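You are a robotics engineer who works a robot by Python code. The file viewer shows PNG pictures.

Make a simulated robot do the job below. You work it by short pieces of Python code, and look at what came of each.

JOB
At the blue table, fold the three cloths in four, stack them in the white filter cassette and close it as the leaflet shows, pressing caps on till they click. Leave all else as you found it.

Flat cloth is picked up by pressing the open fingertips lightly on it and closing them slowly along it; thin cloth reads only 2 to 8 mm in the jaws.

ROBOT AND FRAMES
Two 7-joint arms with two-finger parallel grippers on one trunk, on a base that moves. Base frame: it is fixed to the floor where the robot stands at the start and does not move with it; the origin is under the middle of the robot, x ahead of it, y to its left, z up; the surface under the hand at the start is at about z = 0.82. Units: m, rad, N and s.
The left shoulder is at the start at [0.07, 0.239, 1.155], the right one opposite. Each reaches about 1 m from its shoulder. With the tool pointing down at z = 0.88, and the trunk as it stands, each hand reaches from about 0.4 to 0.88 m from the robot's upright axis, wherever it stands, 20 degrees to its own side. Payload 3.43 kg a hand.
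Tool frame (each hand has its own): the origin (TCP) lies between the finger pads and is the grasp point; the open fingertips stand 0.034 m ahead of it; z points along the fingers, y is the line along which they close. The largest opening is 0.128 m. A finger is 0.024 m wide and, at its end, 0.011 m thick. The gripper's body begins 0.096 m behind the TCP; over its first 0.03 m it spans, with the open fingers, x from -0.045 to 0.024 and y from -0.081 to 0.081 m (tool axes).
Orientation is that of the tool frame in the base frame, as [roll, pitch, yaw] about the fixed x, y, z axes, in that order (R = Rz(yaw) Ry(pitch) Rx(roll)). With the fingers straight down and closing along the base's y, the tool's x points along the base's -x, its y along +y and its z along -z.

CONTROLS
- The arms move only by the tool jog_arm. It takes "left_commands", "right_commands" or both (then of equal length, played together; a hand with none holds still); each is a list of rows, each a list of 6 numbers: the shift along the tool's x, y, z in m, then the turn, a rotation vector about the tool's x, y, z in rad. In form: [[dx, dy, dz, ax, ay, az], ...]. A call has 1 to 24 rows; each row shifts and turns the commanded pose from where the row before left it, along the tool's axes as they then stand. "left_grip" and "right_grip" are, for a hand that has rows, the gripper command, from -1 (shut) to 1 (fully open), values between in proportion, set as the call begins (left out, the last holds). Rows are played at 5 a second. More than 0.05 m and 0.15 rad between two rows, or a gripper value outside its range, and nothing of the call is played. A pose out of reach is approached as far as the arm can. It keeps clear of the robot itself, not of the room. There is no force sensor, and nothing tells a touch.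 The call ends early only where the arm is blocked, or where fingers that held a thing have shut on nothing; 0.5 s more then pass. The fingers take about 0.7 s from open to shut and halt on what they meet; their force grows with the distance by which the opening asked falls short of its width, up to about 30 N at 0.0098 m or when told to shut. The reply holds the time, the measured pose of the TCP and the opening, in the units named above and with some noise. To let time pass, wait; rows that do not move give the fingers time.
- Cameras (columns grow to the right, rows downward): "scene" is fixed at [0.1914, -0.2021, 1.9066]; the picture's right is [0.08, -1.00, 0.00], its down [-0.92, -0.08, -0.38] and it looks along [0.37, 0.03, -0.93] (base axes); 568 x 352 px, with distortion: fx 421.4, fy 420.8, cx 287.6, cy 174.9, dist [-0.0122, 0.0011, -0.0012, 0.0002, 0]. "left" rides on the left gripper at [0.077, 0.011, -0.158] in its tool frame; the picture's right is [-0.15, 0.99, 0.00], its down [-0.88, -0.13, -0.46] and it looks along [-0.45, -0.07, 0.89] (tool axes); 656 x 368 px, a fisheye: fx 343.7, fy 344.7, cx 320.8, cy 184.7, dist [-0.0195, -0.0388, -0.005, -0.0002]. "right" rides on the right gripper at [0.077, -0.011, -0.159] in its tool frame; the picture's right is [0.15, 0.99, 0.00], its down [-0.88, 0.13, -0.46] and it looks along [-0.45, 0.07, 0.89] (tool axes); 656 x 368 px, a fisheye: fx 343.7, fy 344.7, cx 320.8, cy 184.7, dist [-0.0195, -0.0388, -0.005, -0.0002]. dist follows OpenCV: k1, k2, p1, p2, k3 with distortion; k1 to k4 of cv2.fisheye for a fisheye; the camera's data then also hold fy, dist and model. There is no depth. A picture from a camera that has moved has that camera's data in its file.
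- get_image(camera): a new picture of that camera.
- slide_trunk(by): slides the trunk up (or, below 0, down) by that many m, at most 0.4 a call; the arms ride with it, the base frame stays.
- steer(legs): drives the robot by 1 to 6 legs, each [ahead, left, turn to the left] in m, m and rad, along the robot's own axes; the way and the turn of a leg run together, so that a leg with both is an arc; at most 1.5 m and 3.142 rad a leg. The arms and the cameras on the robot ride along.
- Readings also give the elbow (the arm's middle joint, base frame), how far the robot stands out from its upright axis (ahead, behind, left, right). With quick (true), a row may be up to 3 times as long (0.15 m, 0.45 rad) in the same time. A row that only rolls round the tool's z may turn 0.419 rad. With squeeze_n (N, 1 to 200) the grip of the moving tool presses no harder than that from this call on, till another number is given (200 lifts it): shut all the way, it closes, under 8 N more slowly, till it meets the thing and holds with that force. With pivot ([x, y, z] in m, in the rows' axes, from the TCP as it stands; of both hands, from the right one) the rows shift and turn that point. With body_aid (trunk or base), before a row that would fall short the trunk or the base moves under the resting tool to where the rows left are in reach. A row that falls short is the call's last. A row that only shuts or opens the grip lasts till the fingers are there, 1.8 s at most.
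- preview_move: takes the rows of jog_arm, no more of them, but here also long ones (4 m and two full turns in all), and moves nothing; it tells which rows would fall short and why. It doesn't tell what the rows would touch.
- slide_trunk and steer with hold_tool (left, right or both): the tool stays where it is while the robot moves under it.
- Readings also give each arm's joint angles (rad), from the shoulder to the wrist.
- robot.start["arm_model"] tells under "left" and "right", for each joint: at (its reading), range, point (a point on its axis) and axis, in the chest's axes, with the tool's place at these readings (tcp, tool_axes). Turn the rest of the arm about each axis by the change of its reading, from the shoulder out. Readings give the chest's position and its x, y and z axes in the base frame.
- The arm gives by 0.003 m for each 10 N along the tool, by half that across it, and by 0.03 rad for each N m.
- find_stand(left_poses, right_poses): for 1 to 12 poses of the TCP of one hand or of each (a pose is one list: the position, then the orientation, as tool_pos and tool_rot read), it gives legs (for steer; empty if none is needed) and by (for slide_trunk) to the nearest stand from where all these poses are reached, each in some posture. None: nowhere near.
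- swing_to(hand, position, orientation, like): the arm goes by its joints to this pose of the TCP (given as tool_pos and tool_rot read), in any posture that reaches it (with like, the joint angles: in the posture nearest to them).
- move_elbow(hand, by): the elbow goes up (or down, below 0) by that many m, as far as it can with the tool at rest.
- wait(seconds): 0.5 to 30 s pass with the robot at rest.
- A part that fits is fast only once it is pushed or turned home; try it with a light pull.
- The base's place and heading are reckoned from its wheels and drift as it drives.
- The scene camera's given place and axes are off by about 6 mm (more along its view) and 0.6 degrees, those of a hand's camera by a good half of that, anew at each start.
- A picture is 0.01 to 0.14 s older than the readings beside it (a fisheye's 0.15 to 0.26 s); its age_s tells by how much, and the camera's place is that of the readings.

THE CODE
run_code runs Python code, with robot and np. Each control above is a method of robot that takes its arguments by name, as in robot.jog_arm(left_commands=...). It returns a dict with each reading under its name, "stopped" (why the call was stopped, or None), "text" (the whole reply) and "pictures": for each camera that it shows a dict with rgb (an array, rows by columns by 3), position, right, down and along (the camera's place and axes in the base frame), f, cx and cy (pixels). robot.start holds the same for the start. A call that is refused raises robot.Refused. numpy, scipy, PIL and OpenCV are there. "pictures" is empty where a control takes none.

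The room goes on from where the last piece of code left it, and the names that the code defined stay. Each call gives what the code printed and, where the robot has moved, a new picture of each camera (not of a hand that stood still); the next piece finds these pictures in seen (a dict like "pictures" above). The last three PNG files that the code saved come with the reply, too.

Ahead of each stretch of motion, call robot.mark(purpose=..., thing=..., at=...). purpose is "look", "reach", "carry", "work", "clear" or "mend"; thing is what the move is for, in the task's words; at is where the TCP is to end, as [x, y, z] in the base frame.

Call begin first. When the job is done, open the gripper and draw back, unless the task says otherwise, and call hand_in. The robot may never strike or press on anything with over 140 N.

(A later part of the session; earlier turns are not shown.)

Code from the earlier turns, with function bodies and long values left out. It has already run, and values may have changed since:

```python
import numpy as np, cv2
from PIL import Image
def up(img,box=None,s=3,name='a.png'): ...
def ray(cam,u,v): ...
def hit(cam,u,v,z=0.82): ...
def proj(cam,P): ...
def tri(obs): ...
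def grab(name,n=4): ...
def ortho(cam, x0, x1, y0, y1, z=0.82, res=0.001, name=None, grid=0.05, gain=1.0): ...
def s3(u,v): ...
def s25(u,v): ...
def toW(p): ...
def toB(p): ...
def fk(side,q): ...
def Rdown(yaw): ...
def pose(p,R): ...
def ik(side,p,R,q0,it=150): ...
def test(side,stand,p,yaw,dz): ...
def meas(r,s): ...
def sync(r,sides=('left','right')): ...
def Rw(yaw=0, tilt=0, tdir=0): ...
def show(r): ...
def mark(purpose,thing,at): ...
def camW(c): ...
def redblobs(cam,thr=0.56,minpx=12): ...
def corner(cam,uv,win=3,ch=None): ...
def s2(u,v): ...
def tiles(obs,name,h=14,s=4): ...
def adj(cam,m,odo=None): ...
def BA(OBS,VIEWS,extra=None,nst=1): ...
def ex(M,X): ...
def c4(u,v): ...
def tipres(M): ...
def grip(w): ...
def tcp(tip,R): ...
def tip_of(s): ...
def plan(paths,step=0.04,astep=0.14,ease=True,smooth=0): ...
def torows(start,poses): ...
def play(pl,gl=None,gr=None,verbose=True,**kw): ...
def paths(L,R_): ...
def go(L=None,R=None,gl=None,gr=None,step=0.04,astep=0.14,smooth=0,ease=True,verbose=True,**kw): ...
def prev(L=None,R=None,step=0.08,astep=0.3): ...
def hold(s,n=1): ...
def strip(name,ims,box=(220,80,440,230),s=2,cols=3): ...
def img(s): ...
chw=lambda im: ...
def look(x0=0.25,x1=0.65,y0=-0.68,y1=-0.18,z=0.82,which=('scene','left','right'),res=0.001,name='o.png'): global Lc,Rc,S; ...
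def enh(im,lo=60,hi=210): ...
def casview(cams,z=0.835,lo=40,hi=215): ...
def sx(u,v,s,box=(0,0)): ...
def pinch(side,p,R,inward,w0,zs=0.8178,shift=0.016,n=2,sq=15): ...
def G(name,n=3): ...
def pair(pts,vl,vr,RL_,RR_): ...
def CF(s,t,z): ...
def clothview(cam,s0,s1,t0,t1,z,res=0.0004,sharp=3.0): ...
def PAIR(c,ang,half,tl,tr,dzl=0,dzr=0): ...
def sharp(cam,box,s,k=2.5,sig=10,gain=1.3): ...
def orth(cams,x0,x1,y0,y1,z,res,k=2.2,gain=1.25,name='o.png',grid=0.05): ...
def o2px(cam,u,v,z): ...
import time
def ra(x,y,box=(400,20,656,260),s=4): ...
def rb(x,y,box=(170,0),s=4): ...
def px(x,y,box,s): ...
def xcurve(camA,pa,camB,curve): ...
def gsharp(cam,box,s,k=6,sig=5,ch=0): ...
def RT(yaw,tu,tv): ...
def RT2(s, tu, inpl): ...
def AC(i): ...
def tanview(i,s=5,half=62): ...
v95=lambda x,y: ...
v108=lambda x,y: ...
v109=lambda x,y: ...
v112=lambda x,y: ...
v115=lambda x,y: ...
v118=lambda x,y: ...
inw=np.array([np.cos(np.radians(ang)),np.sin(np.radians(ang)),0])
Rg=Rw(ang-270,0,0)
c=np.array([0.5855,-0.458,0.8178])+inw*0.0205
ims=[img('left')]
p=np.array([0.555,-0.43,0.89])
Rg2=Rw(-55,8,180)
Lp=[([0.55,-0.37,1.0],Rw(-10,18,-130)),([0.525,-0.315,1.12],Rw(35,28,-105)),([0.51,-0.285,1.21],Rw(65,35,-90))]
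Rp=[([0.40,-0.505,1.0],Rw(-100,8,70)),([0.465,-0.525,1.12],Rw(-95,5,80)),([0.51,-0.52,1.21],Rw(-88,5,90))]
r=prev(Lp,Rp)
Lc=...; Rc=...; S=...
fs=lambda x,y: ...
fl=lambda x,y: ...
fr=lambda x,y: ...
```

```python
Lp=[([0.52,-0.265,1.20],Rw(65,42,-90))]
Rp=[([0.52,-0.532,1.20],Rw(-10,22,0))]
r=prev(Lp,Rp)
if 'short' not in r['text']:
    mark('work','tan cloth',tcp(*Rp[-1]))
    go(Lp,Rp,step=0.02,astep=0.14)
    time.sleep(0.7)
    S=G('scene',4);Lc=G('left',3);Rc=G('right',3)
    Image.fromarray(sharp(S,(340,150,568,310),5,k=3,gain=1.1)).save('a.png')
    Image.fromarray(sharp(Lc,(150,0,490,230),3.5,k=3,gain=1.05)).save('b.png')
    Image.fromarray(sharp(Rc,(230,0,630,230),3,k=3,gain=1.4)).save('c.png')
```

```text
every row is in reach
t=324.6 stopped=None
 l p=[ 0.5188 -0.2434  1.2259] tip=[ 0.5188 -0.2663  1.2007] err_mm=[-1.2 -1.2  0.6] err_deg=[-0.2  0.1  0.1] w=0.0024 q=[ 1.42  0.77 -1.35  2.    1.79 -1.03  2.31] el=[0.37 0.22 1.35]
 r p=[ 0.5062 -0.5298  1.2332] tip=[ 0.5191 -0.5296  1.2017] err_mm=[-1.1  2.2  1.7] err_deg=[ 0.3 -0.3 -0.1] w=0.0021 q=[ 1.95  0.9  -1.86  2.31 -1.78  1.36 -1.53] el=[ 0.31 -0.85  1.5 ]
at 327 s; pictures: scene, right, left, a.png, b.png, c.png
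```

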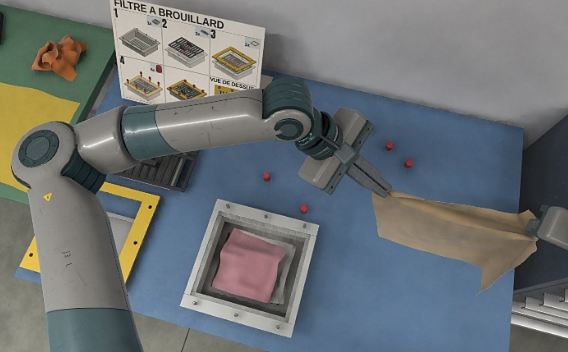

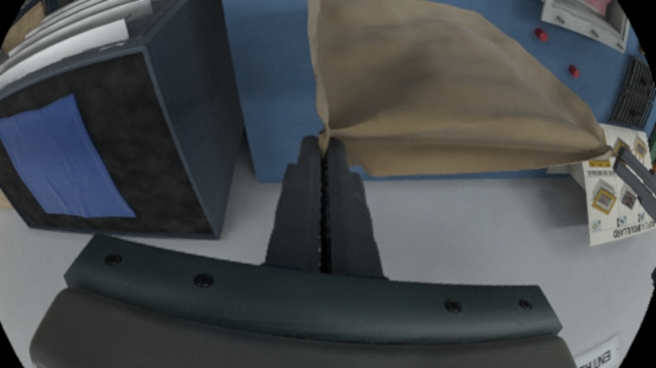

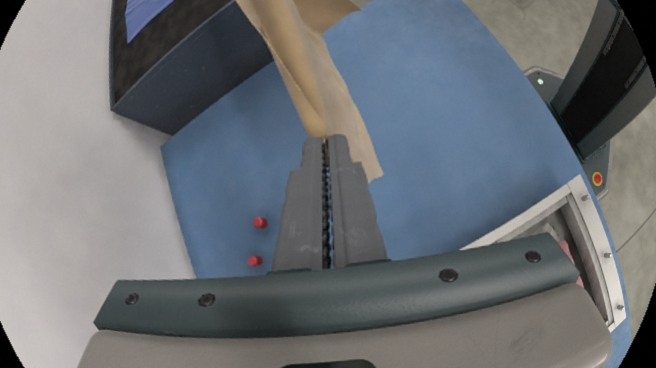

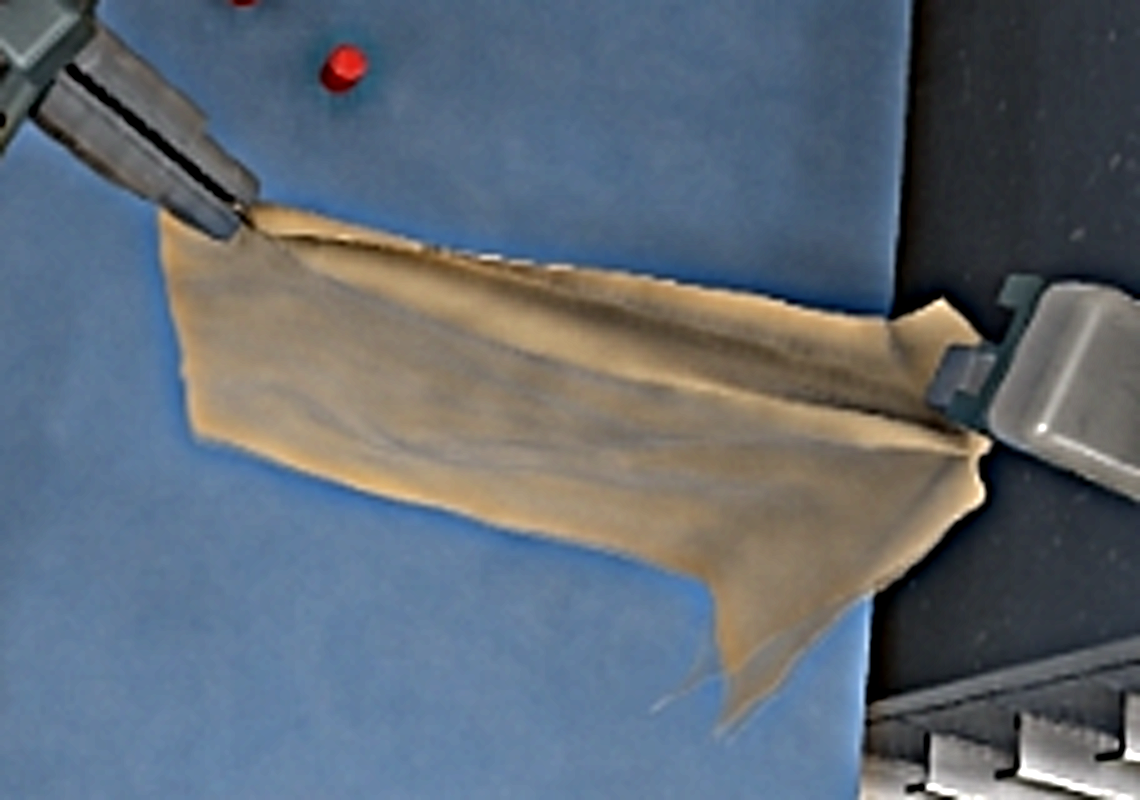

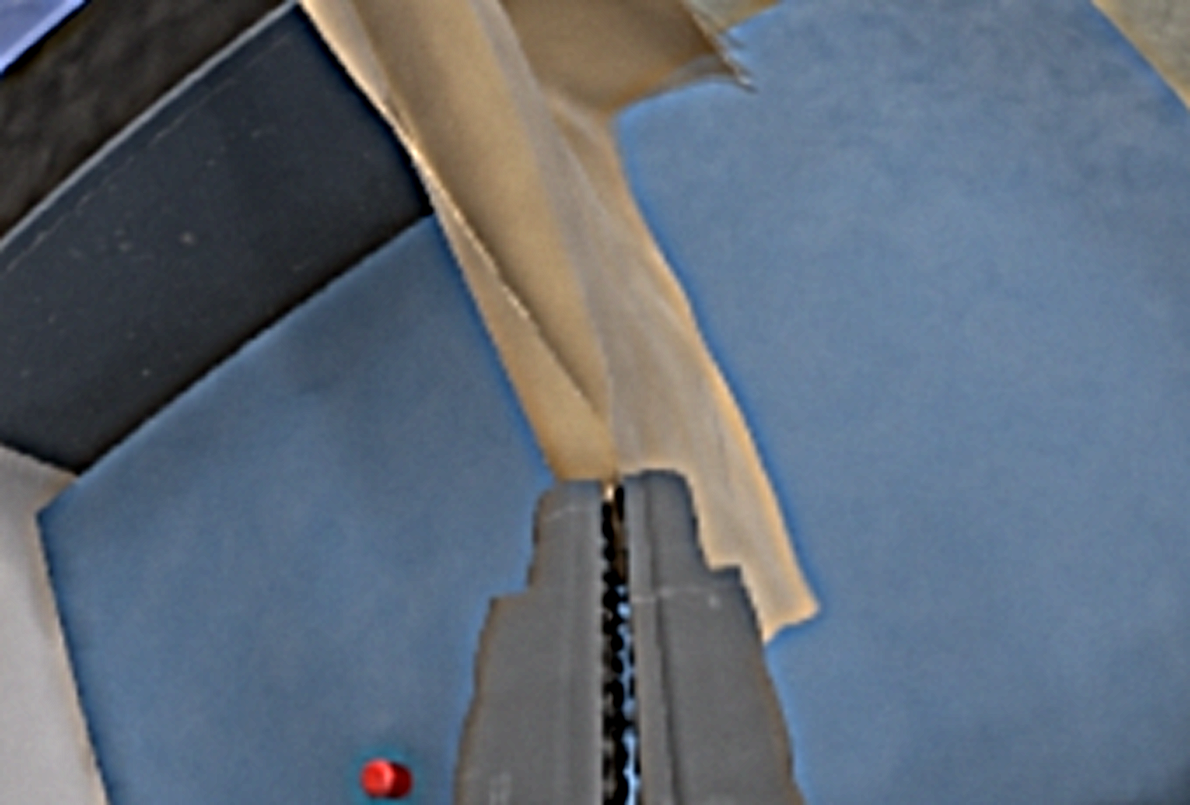

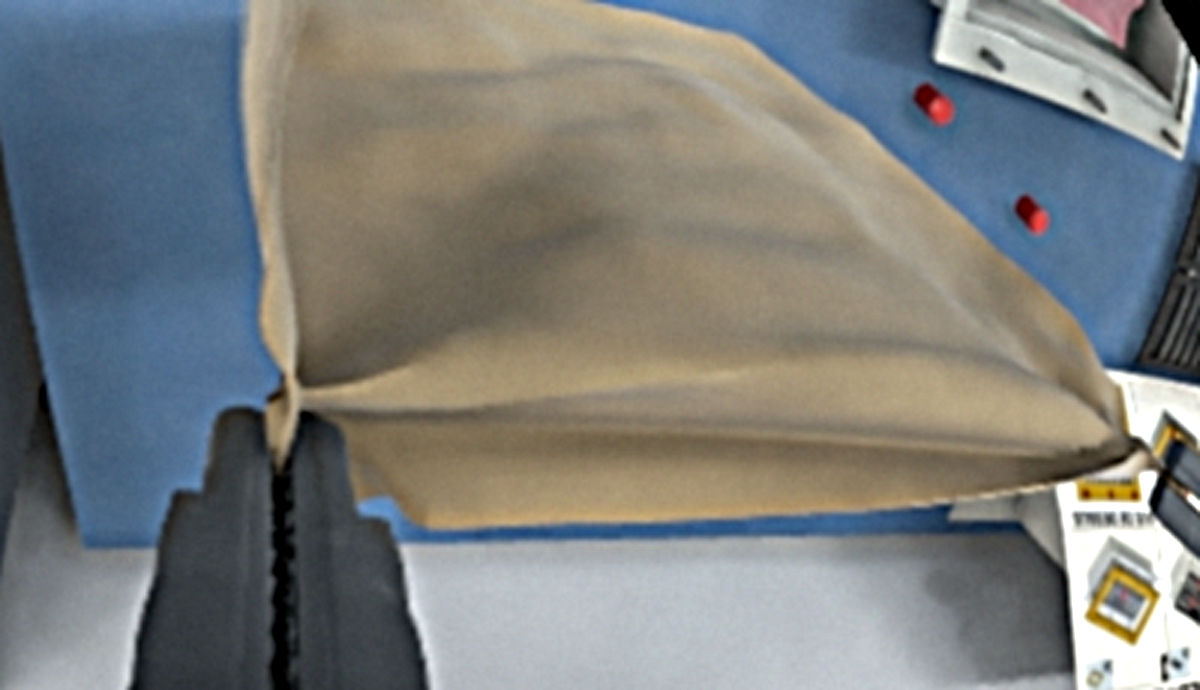

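```python
S=G('scene',6);Lc=G('left',4);Rc=G('right',4)
Image.fromarray(sharp(S,(340,150,568,310),5,k=3,gain=1.1)).save('a.png')
Image.fromarray(sharp(Lc,(150,0,490,230),3.5,k=3,gain=1.05)).save('b.png')
Image.fromarray(sharp(Rc,(280,80,440,200),7,k=3,gain=1.6)).save('c.png')
fr=lambda x,y:(Rc,*px(x,y,(230,0),3))
print('BL',tri([fs(196,436),fl(818,607),fr(742,38)]))
print('kink',tri([fs(890,320),fr(420,525)]))
print('bend',tri([fs(708,582),fl(615,120)]))
o,d=ray(*fs(940,300)); print([np.round(o+d*(z-o[2])/d[2],3) for z in (1.15,1.17,1.19,1.21)])
print([np.round(proj(Rc,o+d*(z-o[2])/d[2])) for z in (1.15,1.17,1.19,1.21)])
```

```text
BL (array([ 0.5155528 , -0.31408951,  0.9237415 ]), [0.0019, 0.0007, 0.0013])
kink (array([ 0.53473756, -0.49910645,  1.20340619]), [0.0003, 0.0003])
bend (array([ 0.48625813, -0.53112407,  0.98391257]), [0.0032, 0.0032])
[array([ 0.571, -0.543,  1.15 ]), array([ 0.562, -0.533,  1.17 ]), array([ 0.553, -0.523,  1.19 ]), array([ 0.544, -0.513,  1.21 ])]
[array([305., 158.]), array([317., 168.]), array([331., 179.]), array([348., 193.])]
at 329 s; pictures: a.png, b.png, c.png
```

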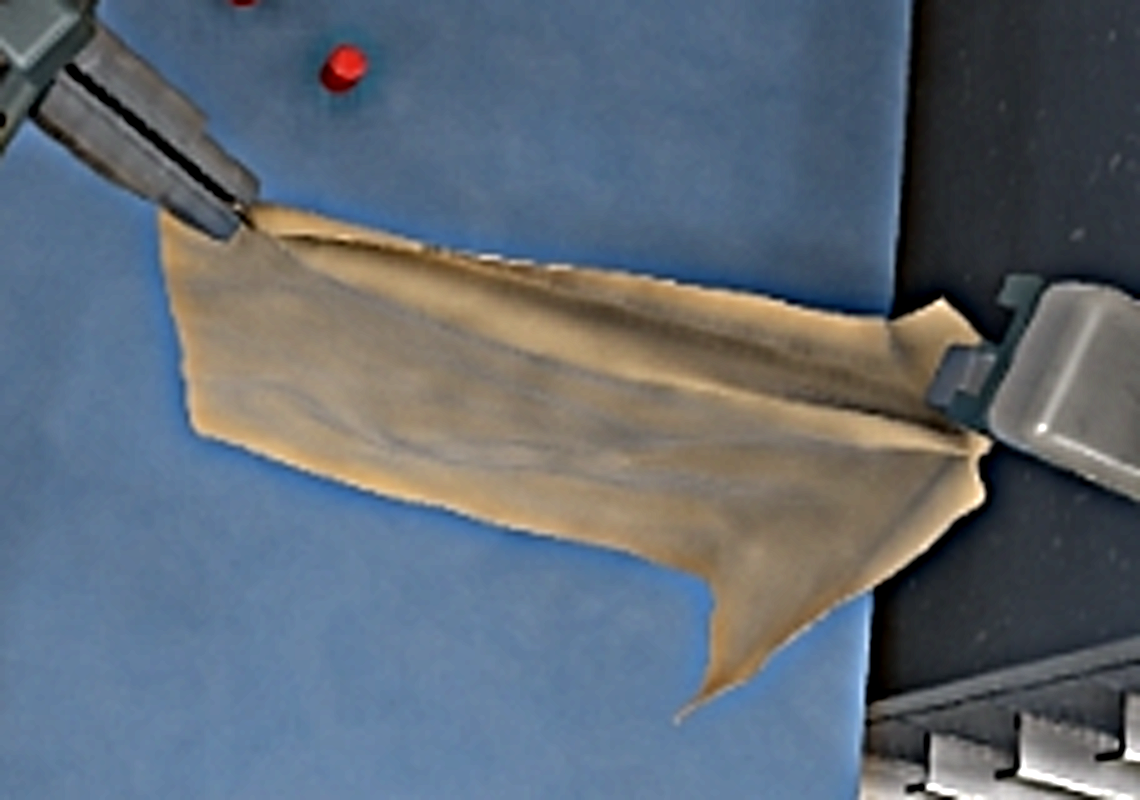

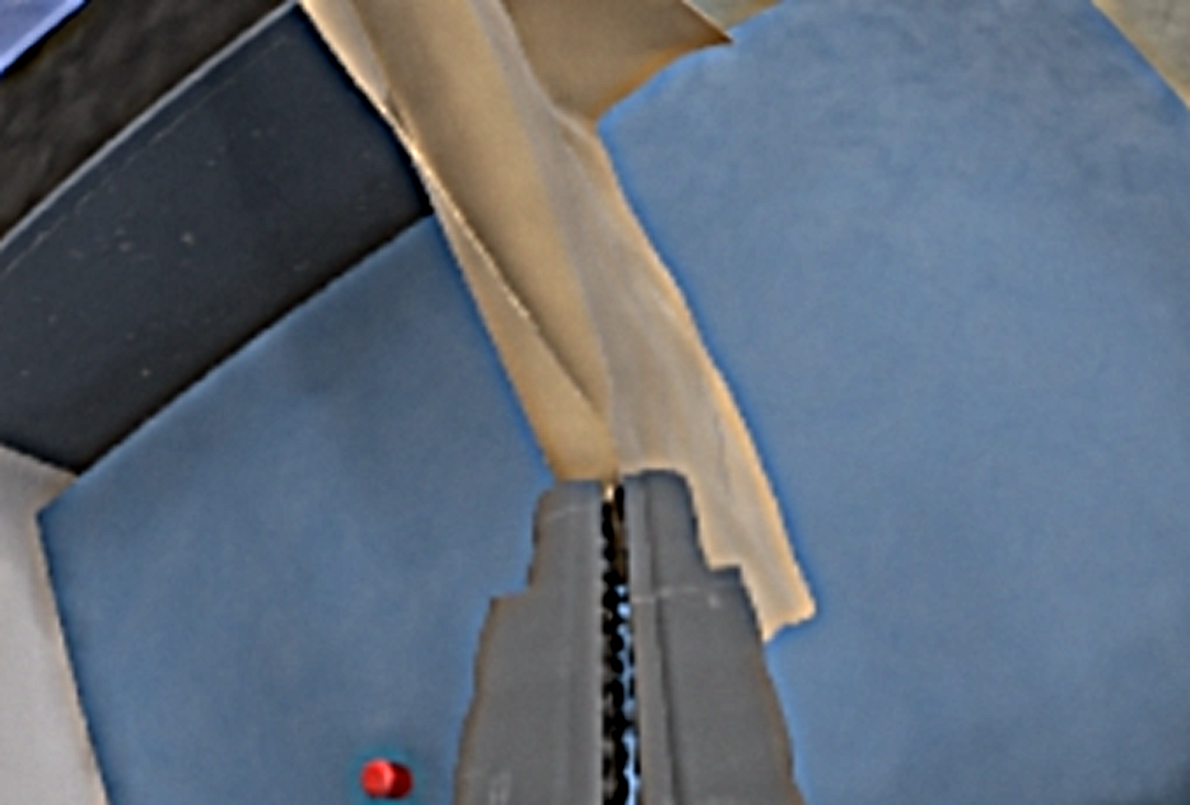

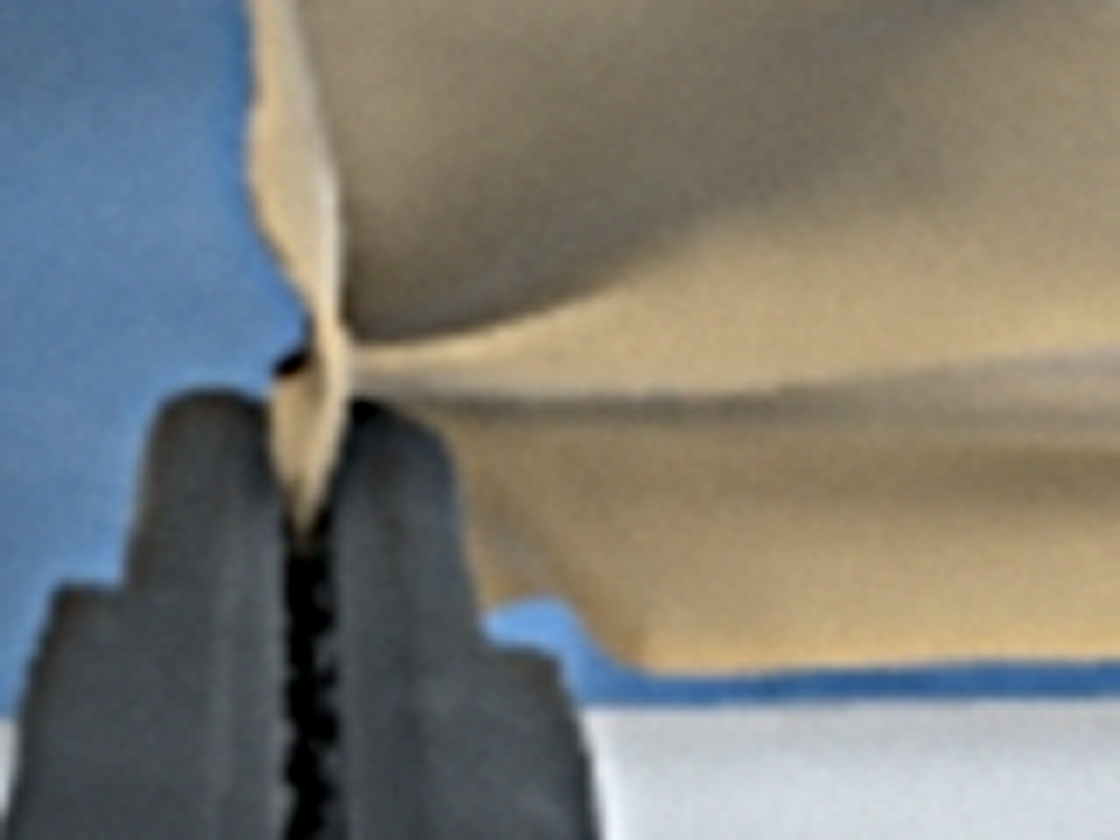

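```python
print('BR',tri([fs(680,720),fl(732,42)]))
Lp=[([0.61,-0.265,1.16],Rw(62,42,-85))]
Rp=[([0.615,-0.530,1.10],Rw(-15,20,0))]
r=prev(Lp,Rp)
if 'short' not in r['text']:
    mark('carry','tan cloth',tcp(*Rp[-1]))
    go(Lp,Rp,step=0.025,astep=0.14)
    time.sleep(1.0)
    S=G('scene',4);Lc=G('left',3);Rc=G('right',3)
    Image.fromarray(sharp(S,(340,130,568,290),5,k=3,gain=1.1)).save('a.png')
    Image.fromarray(sharp(Lc,(150,0,490,230),3.5,k=3,gain=1.05)).save('b.png')
    Image.fromarray(sharp(Rc,(230,0,630,230),3,k=3,gain=1.4)).save('c.png')
```

```text
BR (array([ 0.42376558, -0.52184095,  0.9969042 ]), [0.0002, 0.0002])
every row is in reach
t=330.8 stopped=None
 l p=[ 0.6063 -0.2429  1.1851] tip=[ 0.6083 -0.2658  1.16  ] err_mm=[-1.7 -0.6 -0.2] err_deg=[-0.5  0.1  0.2] w=0.0024 q=[ 1.37  0.68 -1.36  1.74  1.78 -1.01  2.04] el=[0.39 0.19 1.33]
 r p=[ 0.6024 -0.5276  1.134 ] tip=[ 0.6141 -0.5273  1.1021] err_mm=[-1.   2.4  2.1] err_deg=[ 0.4 -0.1  0.4] w=0.0021 q=[ 1.75  0.79 -1.92  1.99 -1.9   1.19 -1.6 ] el=[ 0.36 -0.82  1.44]
at 333 s; pictures: scene, right, left, a.png, b.png, c.png
```

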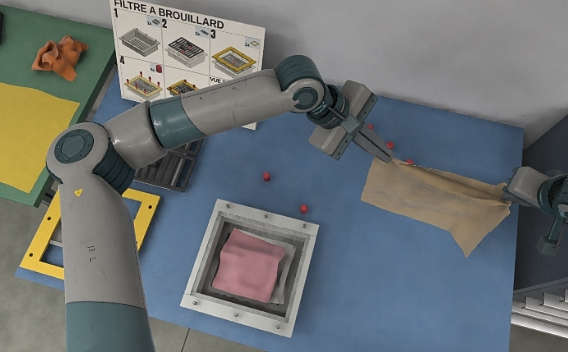

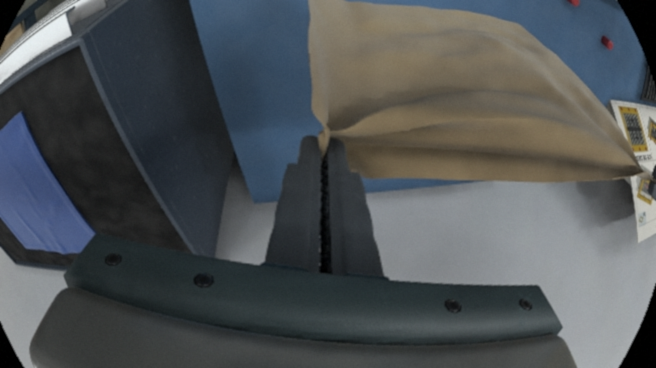

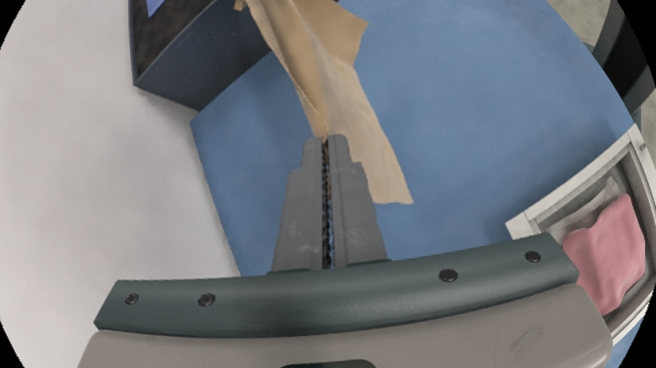

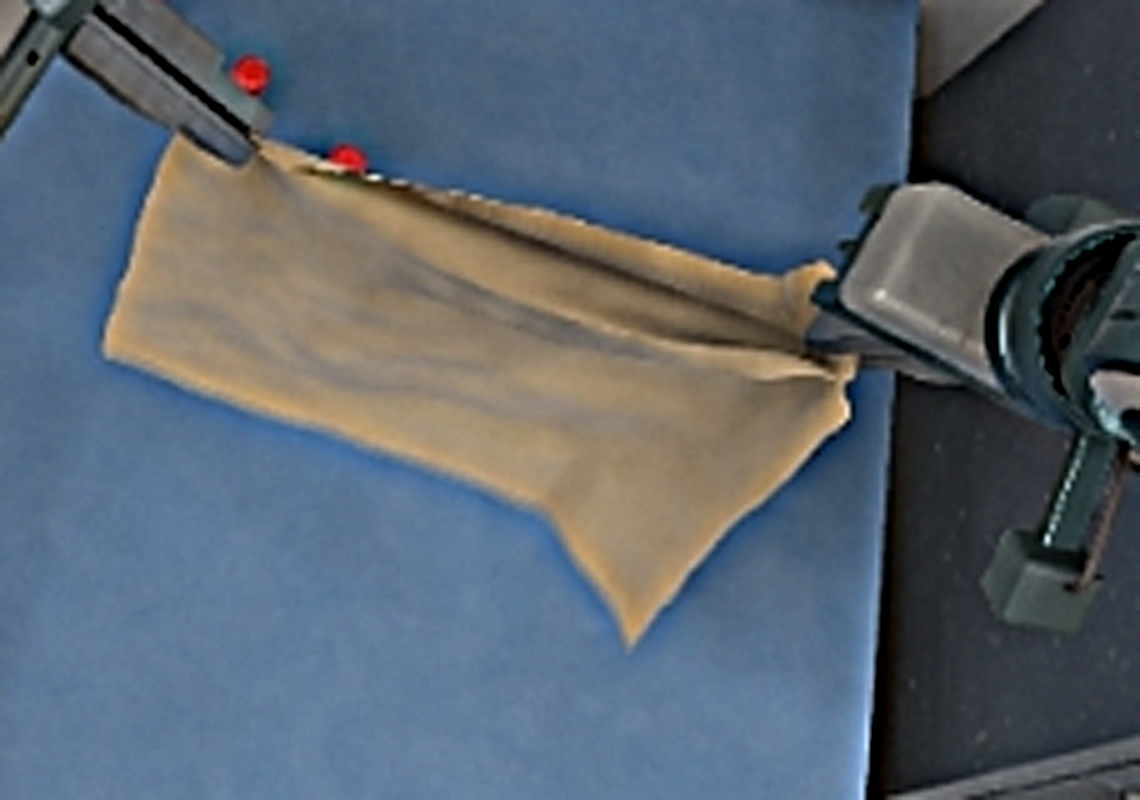

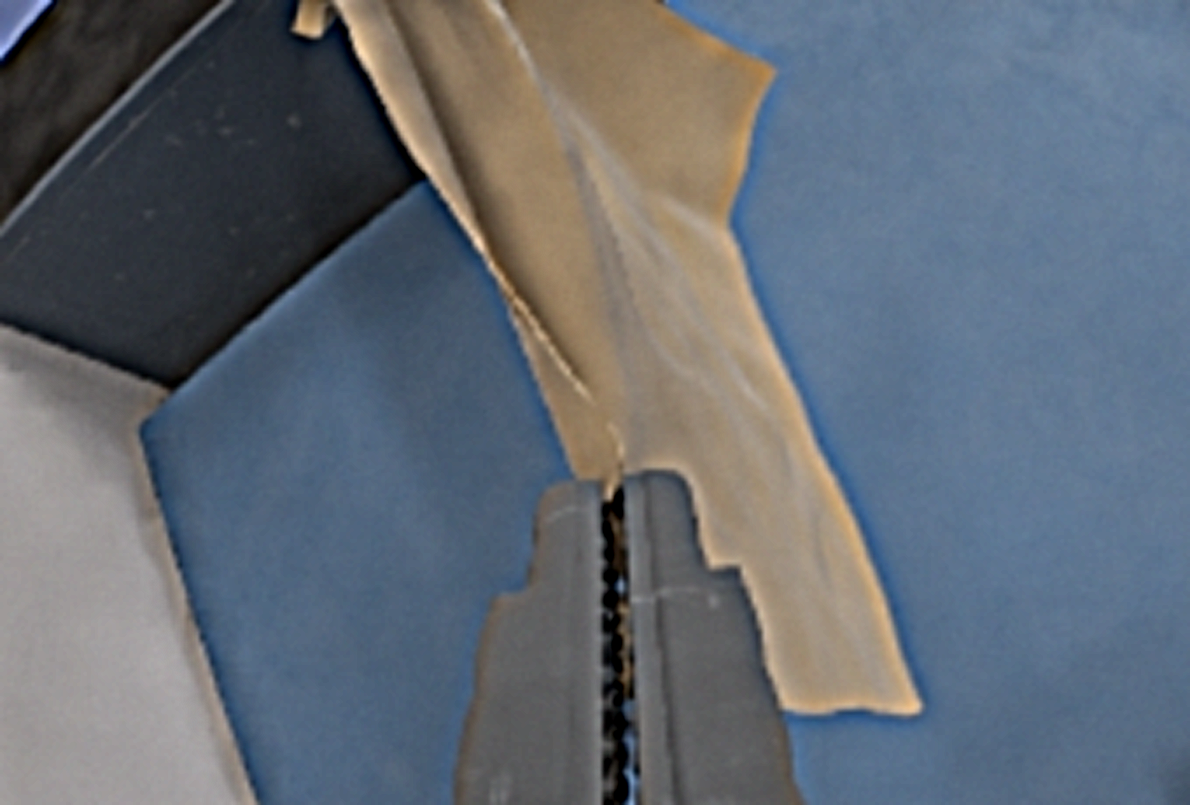

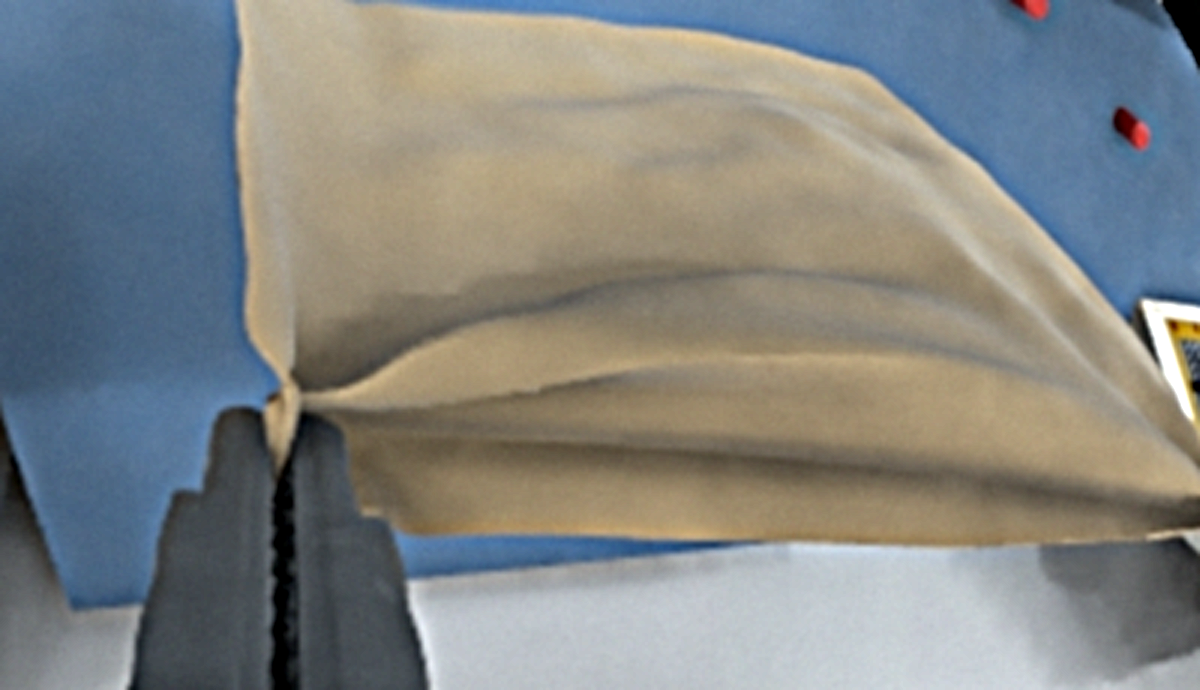

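```python
Lp=[([0.65,-0.262,1.135],Rw(60,42,-80))]
Rp=[([0.66,-0.538,1.077],Rw(22,24,15))]
r=prev(Lp,Rp)
if 'short' not in r['text']:
    mark('carry','tan cloth',tcp(*Rp[-1]))
    go(Lp,Rp,step=0.015,astep=0.12)
    time.sleep(0.5)
    S=G('scene',4);Lc=G('left',3);Rc=G('right',3)
    Image.fromarray(sharp(S,(340,110,568,270),5,k=3,gain=1.1)).save('a.png')
    Image.fromarray(sharp(Lc,(150,0,490,230),3.5,k=3,gain=1.05)).save('b.png')
```

```text
every row is in reach
t=335.3 stopped=None
 l p=[ 0.6443 -0.2429  1.1592] tip=[ 0.6481 -0.2655  1.1341] err_mm=[-1.8 -3.3 -1.1] err_deg=[-0.4  0.2 -0.1] w=0.0021 q=[ 1.34  0.64 -1.36  1.63  1.73 -0.98  1.92] el=[0.4  0.17 1.32]
 r p=[ 0.6457 -0.5369  1.1108] tip=[ 0.6592 -0.5328  1.0799] err_mm=[-0.9  4.7  2.7] err_deg=[ 0.8 -0.3  0.3] w=0.0021 q=[ 1.74  0.8  -2.    1.87 -1.9   0.95 -2.33] el=[ 0.36 -0.82  1.44]
at 337 s; pictures: scene, right, left, a.png, b.png
```

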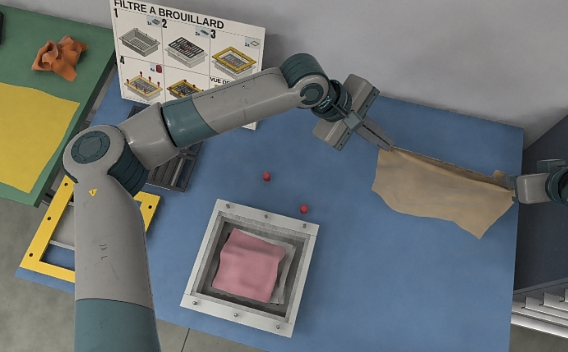

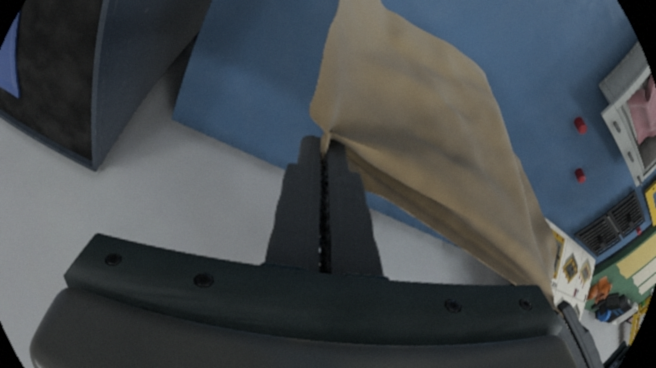

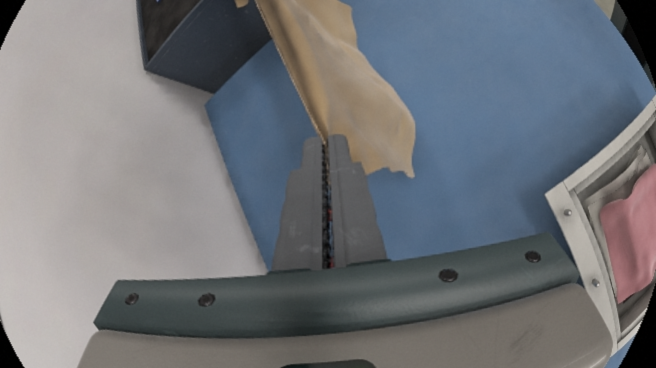

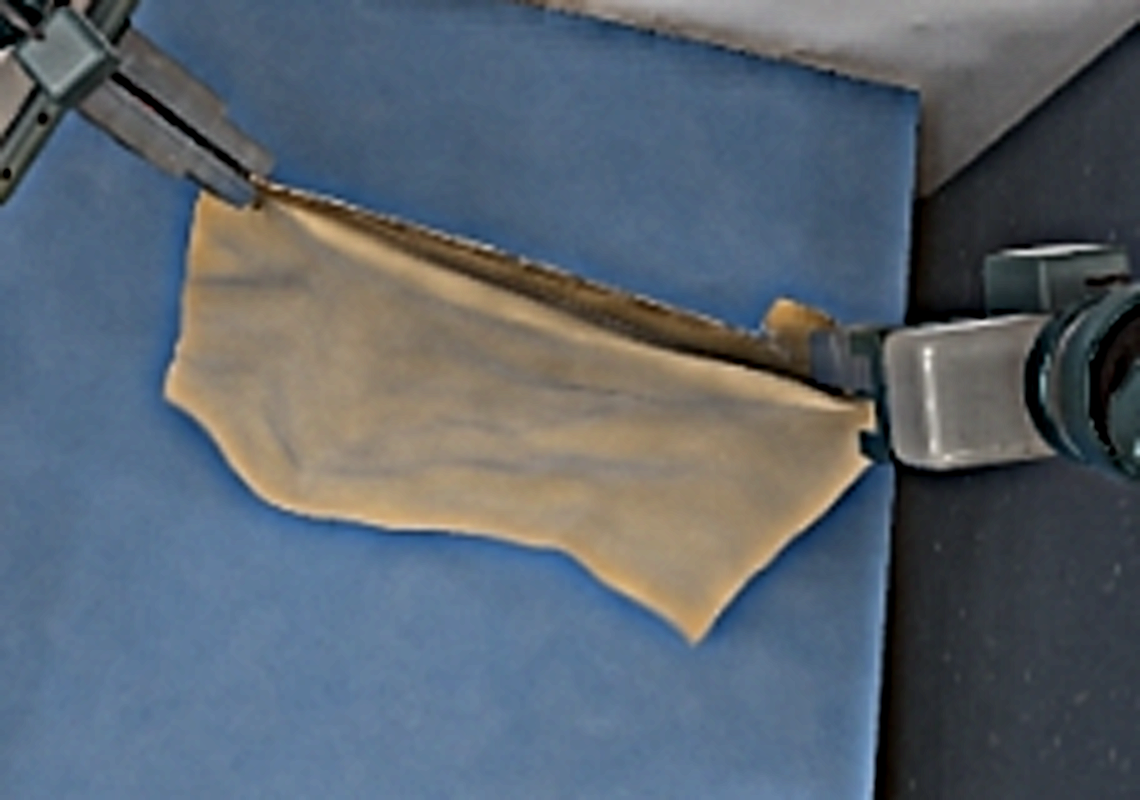

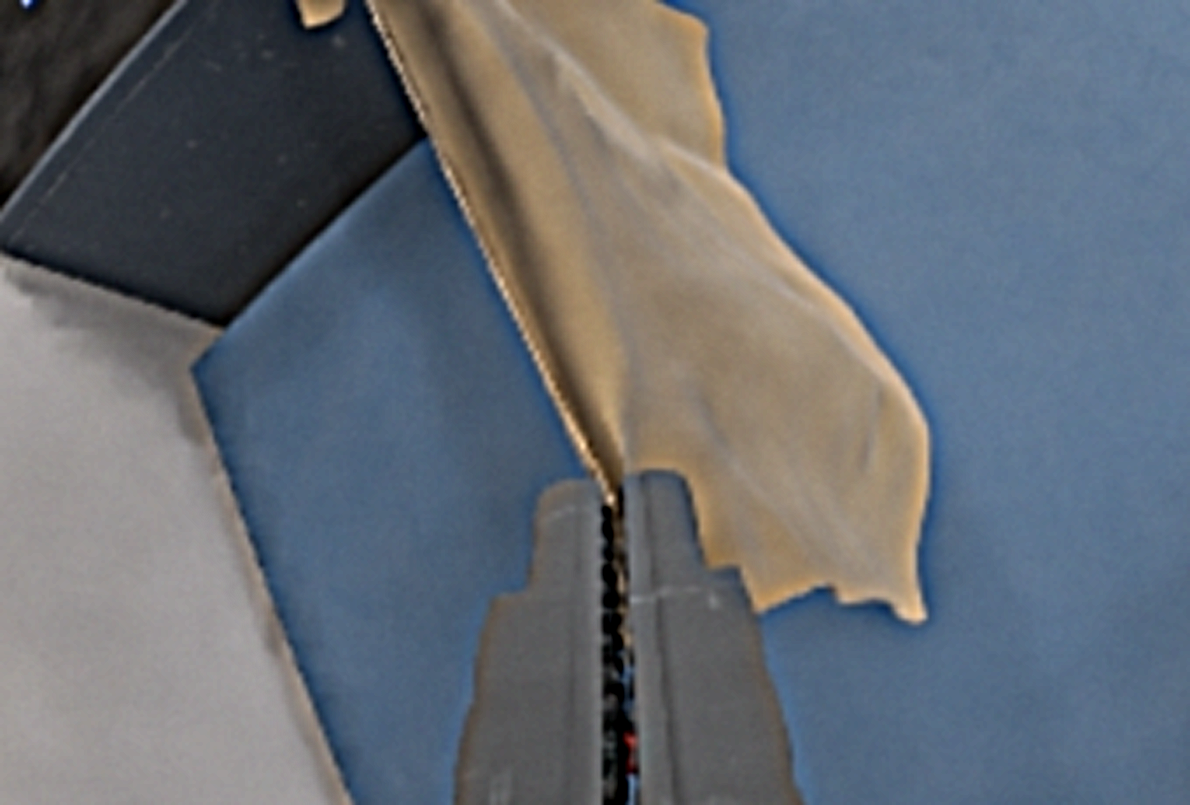

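```python
Lp=[([0.655,-0.27,1.13],Rw(60,42,-80))]
Rp=[([0.665,-0.530,1.075],Rw(18,24,15))]
mark('mend','tan cloth',tcp(*Rp[-1]))
go(Lp,Rp,step=0.01,astep=0.12)
time.sleep(1.0)
S=G('scene',4);Lc=G('left',3);Rc=G('right',3)
Image.fromarray(sharp(S,(340,110,568,270),5,k=3,gain=1.1)).save('a.png')
Image.fromarray(sharp(Lc,(150,0,490,230),3.5,k=3,gain=1.05)).save('b.png')
Image.fromarray(sharp(Rc,(270,0,620,330),3,k=3,gain=1.4)).save('c.png')
```

```text
t=337.5 stopped=None
 l p=[ 0.6501 -0.2477  1.1545] tip=[ 0.654  -0.27    1.1292] err_mm=[-1.  -0.1 -0.8] err_deg=[0.1 0.1 0.2] w=0.0021 q=[ 1.34  0.62 -1.37  1.61  1.72 -0.98  1.92] el=[0.4  0.17 1.32]
 r p=[ 0.651  -0.5322  1.1076] tip=[ 0.6644 -0.5285  1.0766] err_mm=[-0.6  1.3  1.5] err_deg=[ 0.2 -0.1  0.2] w=0.0021 q=[ 1.73  0.78 -1.99  1.85 -1.9   0.96 -2.26] el=[ 0.36 -0.82  1.43]
at 339 s; pictures: scene, right, left, a.png, b.png, c.png
```

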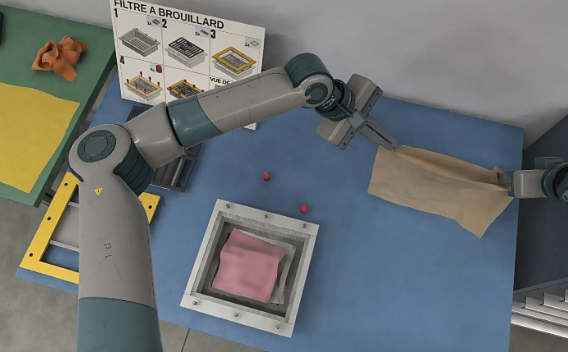

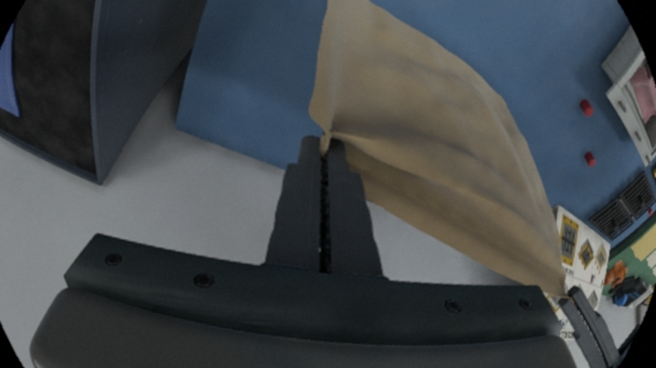

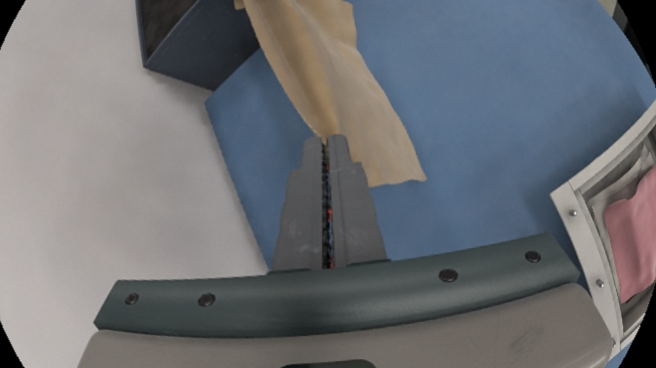

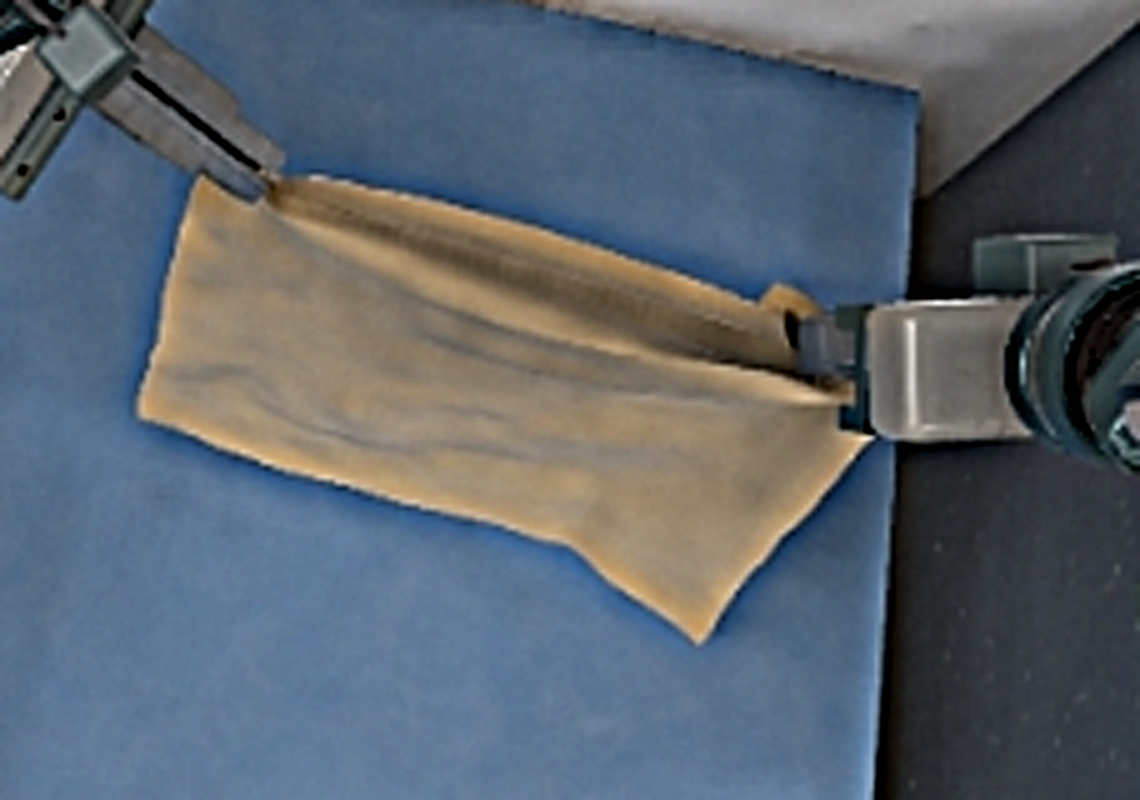

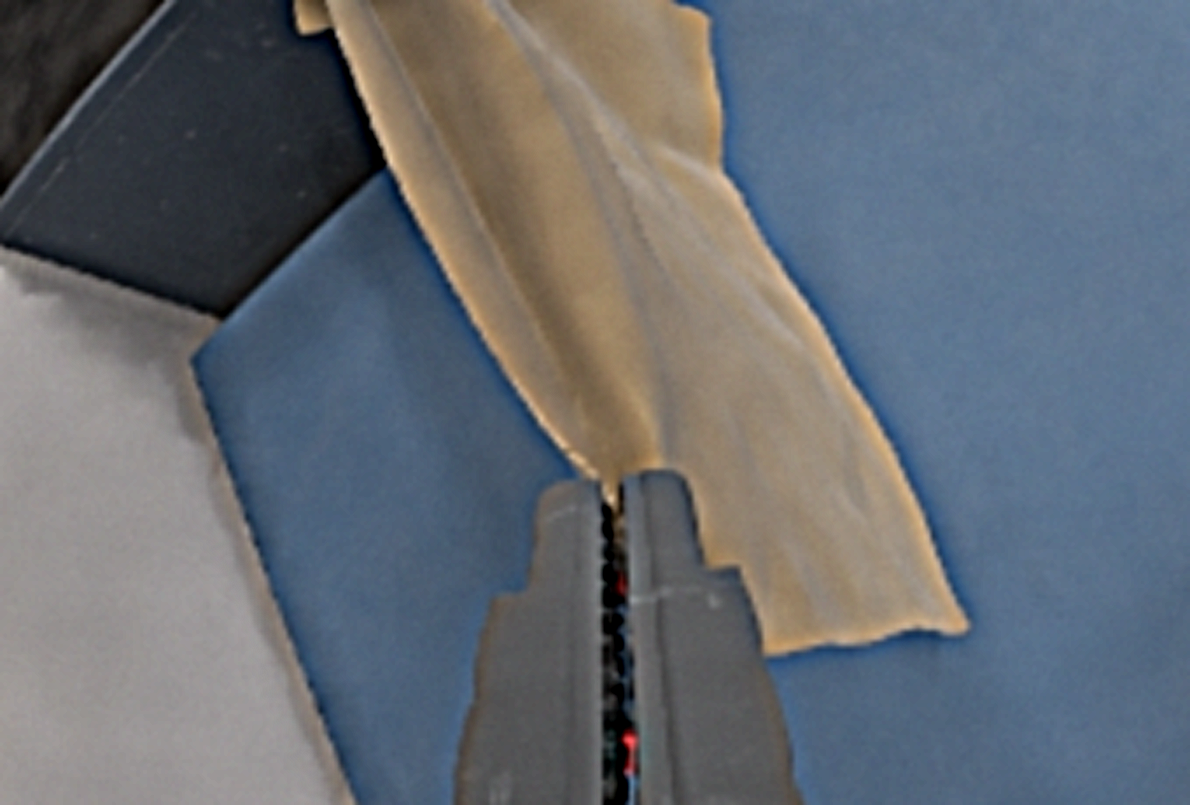

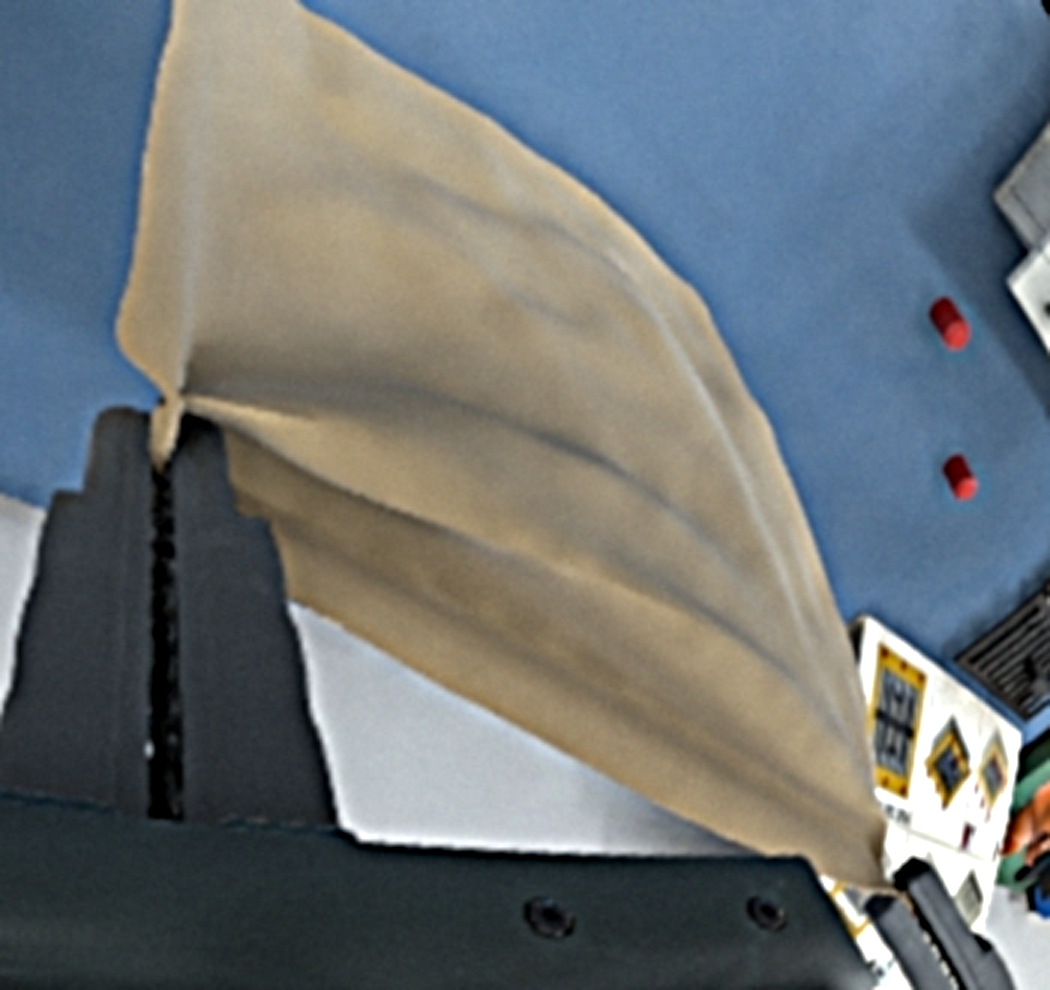

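```python
ptsT=[(0.635,1.098),(0.56,1.08),(0.49,1.062),(0.44,1.022),(0.385,0.962)]
Lp=[([u,-0.272,z],Rw(y,42,td)) for (u,z),y,td in zip(ptsT,(60,60,58,55,52),(-82,-86,-90,-95,-98))]
Rp=[([u+0.008,-0.531,z-0.05],Rw(y,t,15)) for (u,z),y,t in zip(ptsT,(16,12,6,-4,-15),(22,18,12,8,5))]
r=prev(Lp,Rp)
if 'short' not in r['text']:
    mark('work','tan cloth',tcp(*Lp[-1]))
    go(Lp,Rp,step=0.022,smooth=1)
    look(0.30,0.64,-0.64,-0.18)
    Image.fromarray(sharp(S,(325,215,515,350),6,k=3,gain=1.1)).save('a.png')
```

```text
every row is in reach
t=342.6 stopped=None
 l p=[ 0.3873 -0.2499  0.9872] tip=[ 0.3841 -0.2725  0.962 ] err_mm=[-0.9 -0.5 -0.1] err_deg=[-0.1  0.1  0. ] w=0.0021 q=[ 1.01  0.8  -1.57  2.13  1.34 -0.77  2.13] el=[0.31 0.23 1.22]
 r p=[ 0.3887 -0.5306  0.9473] tip=[ 0.3916 -0.5298  0.9134] err_mm=[-1.4  1.2  1.4] err_deg=[-0.  -0.1  0. ] w=0.0021 q=[ 1.38  0.86 -2.06  2.28 -2.21  1.17 -1.29] el=[ 0.33 -0.84  1.32]
at 343 s; pictures: scene, right, left, o.png, a.png
```

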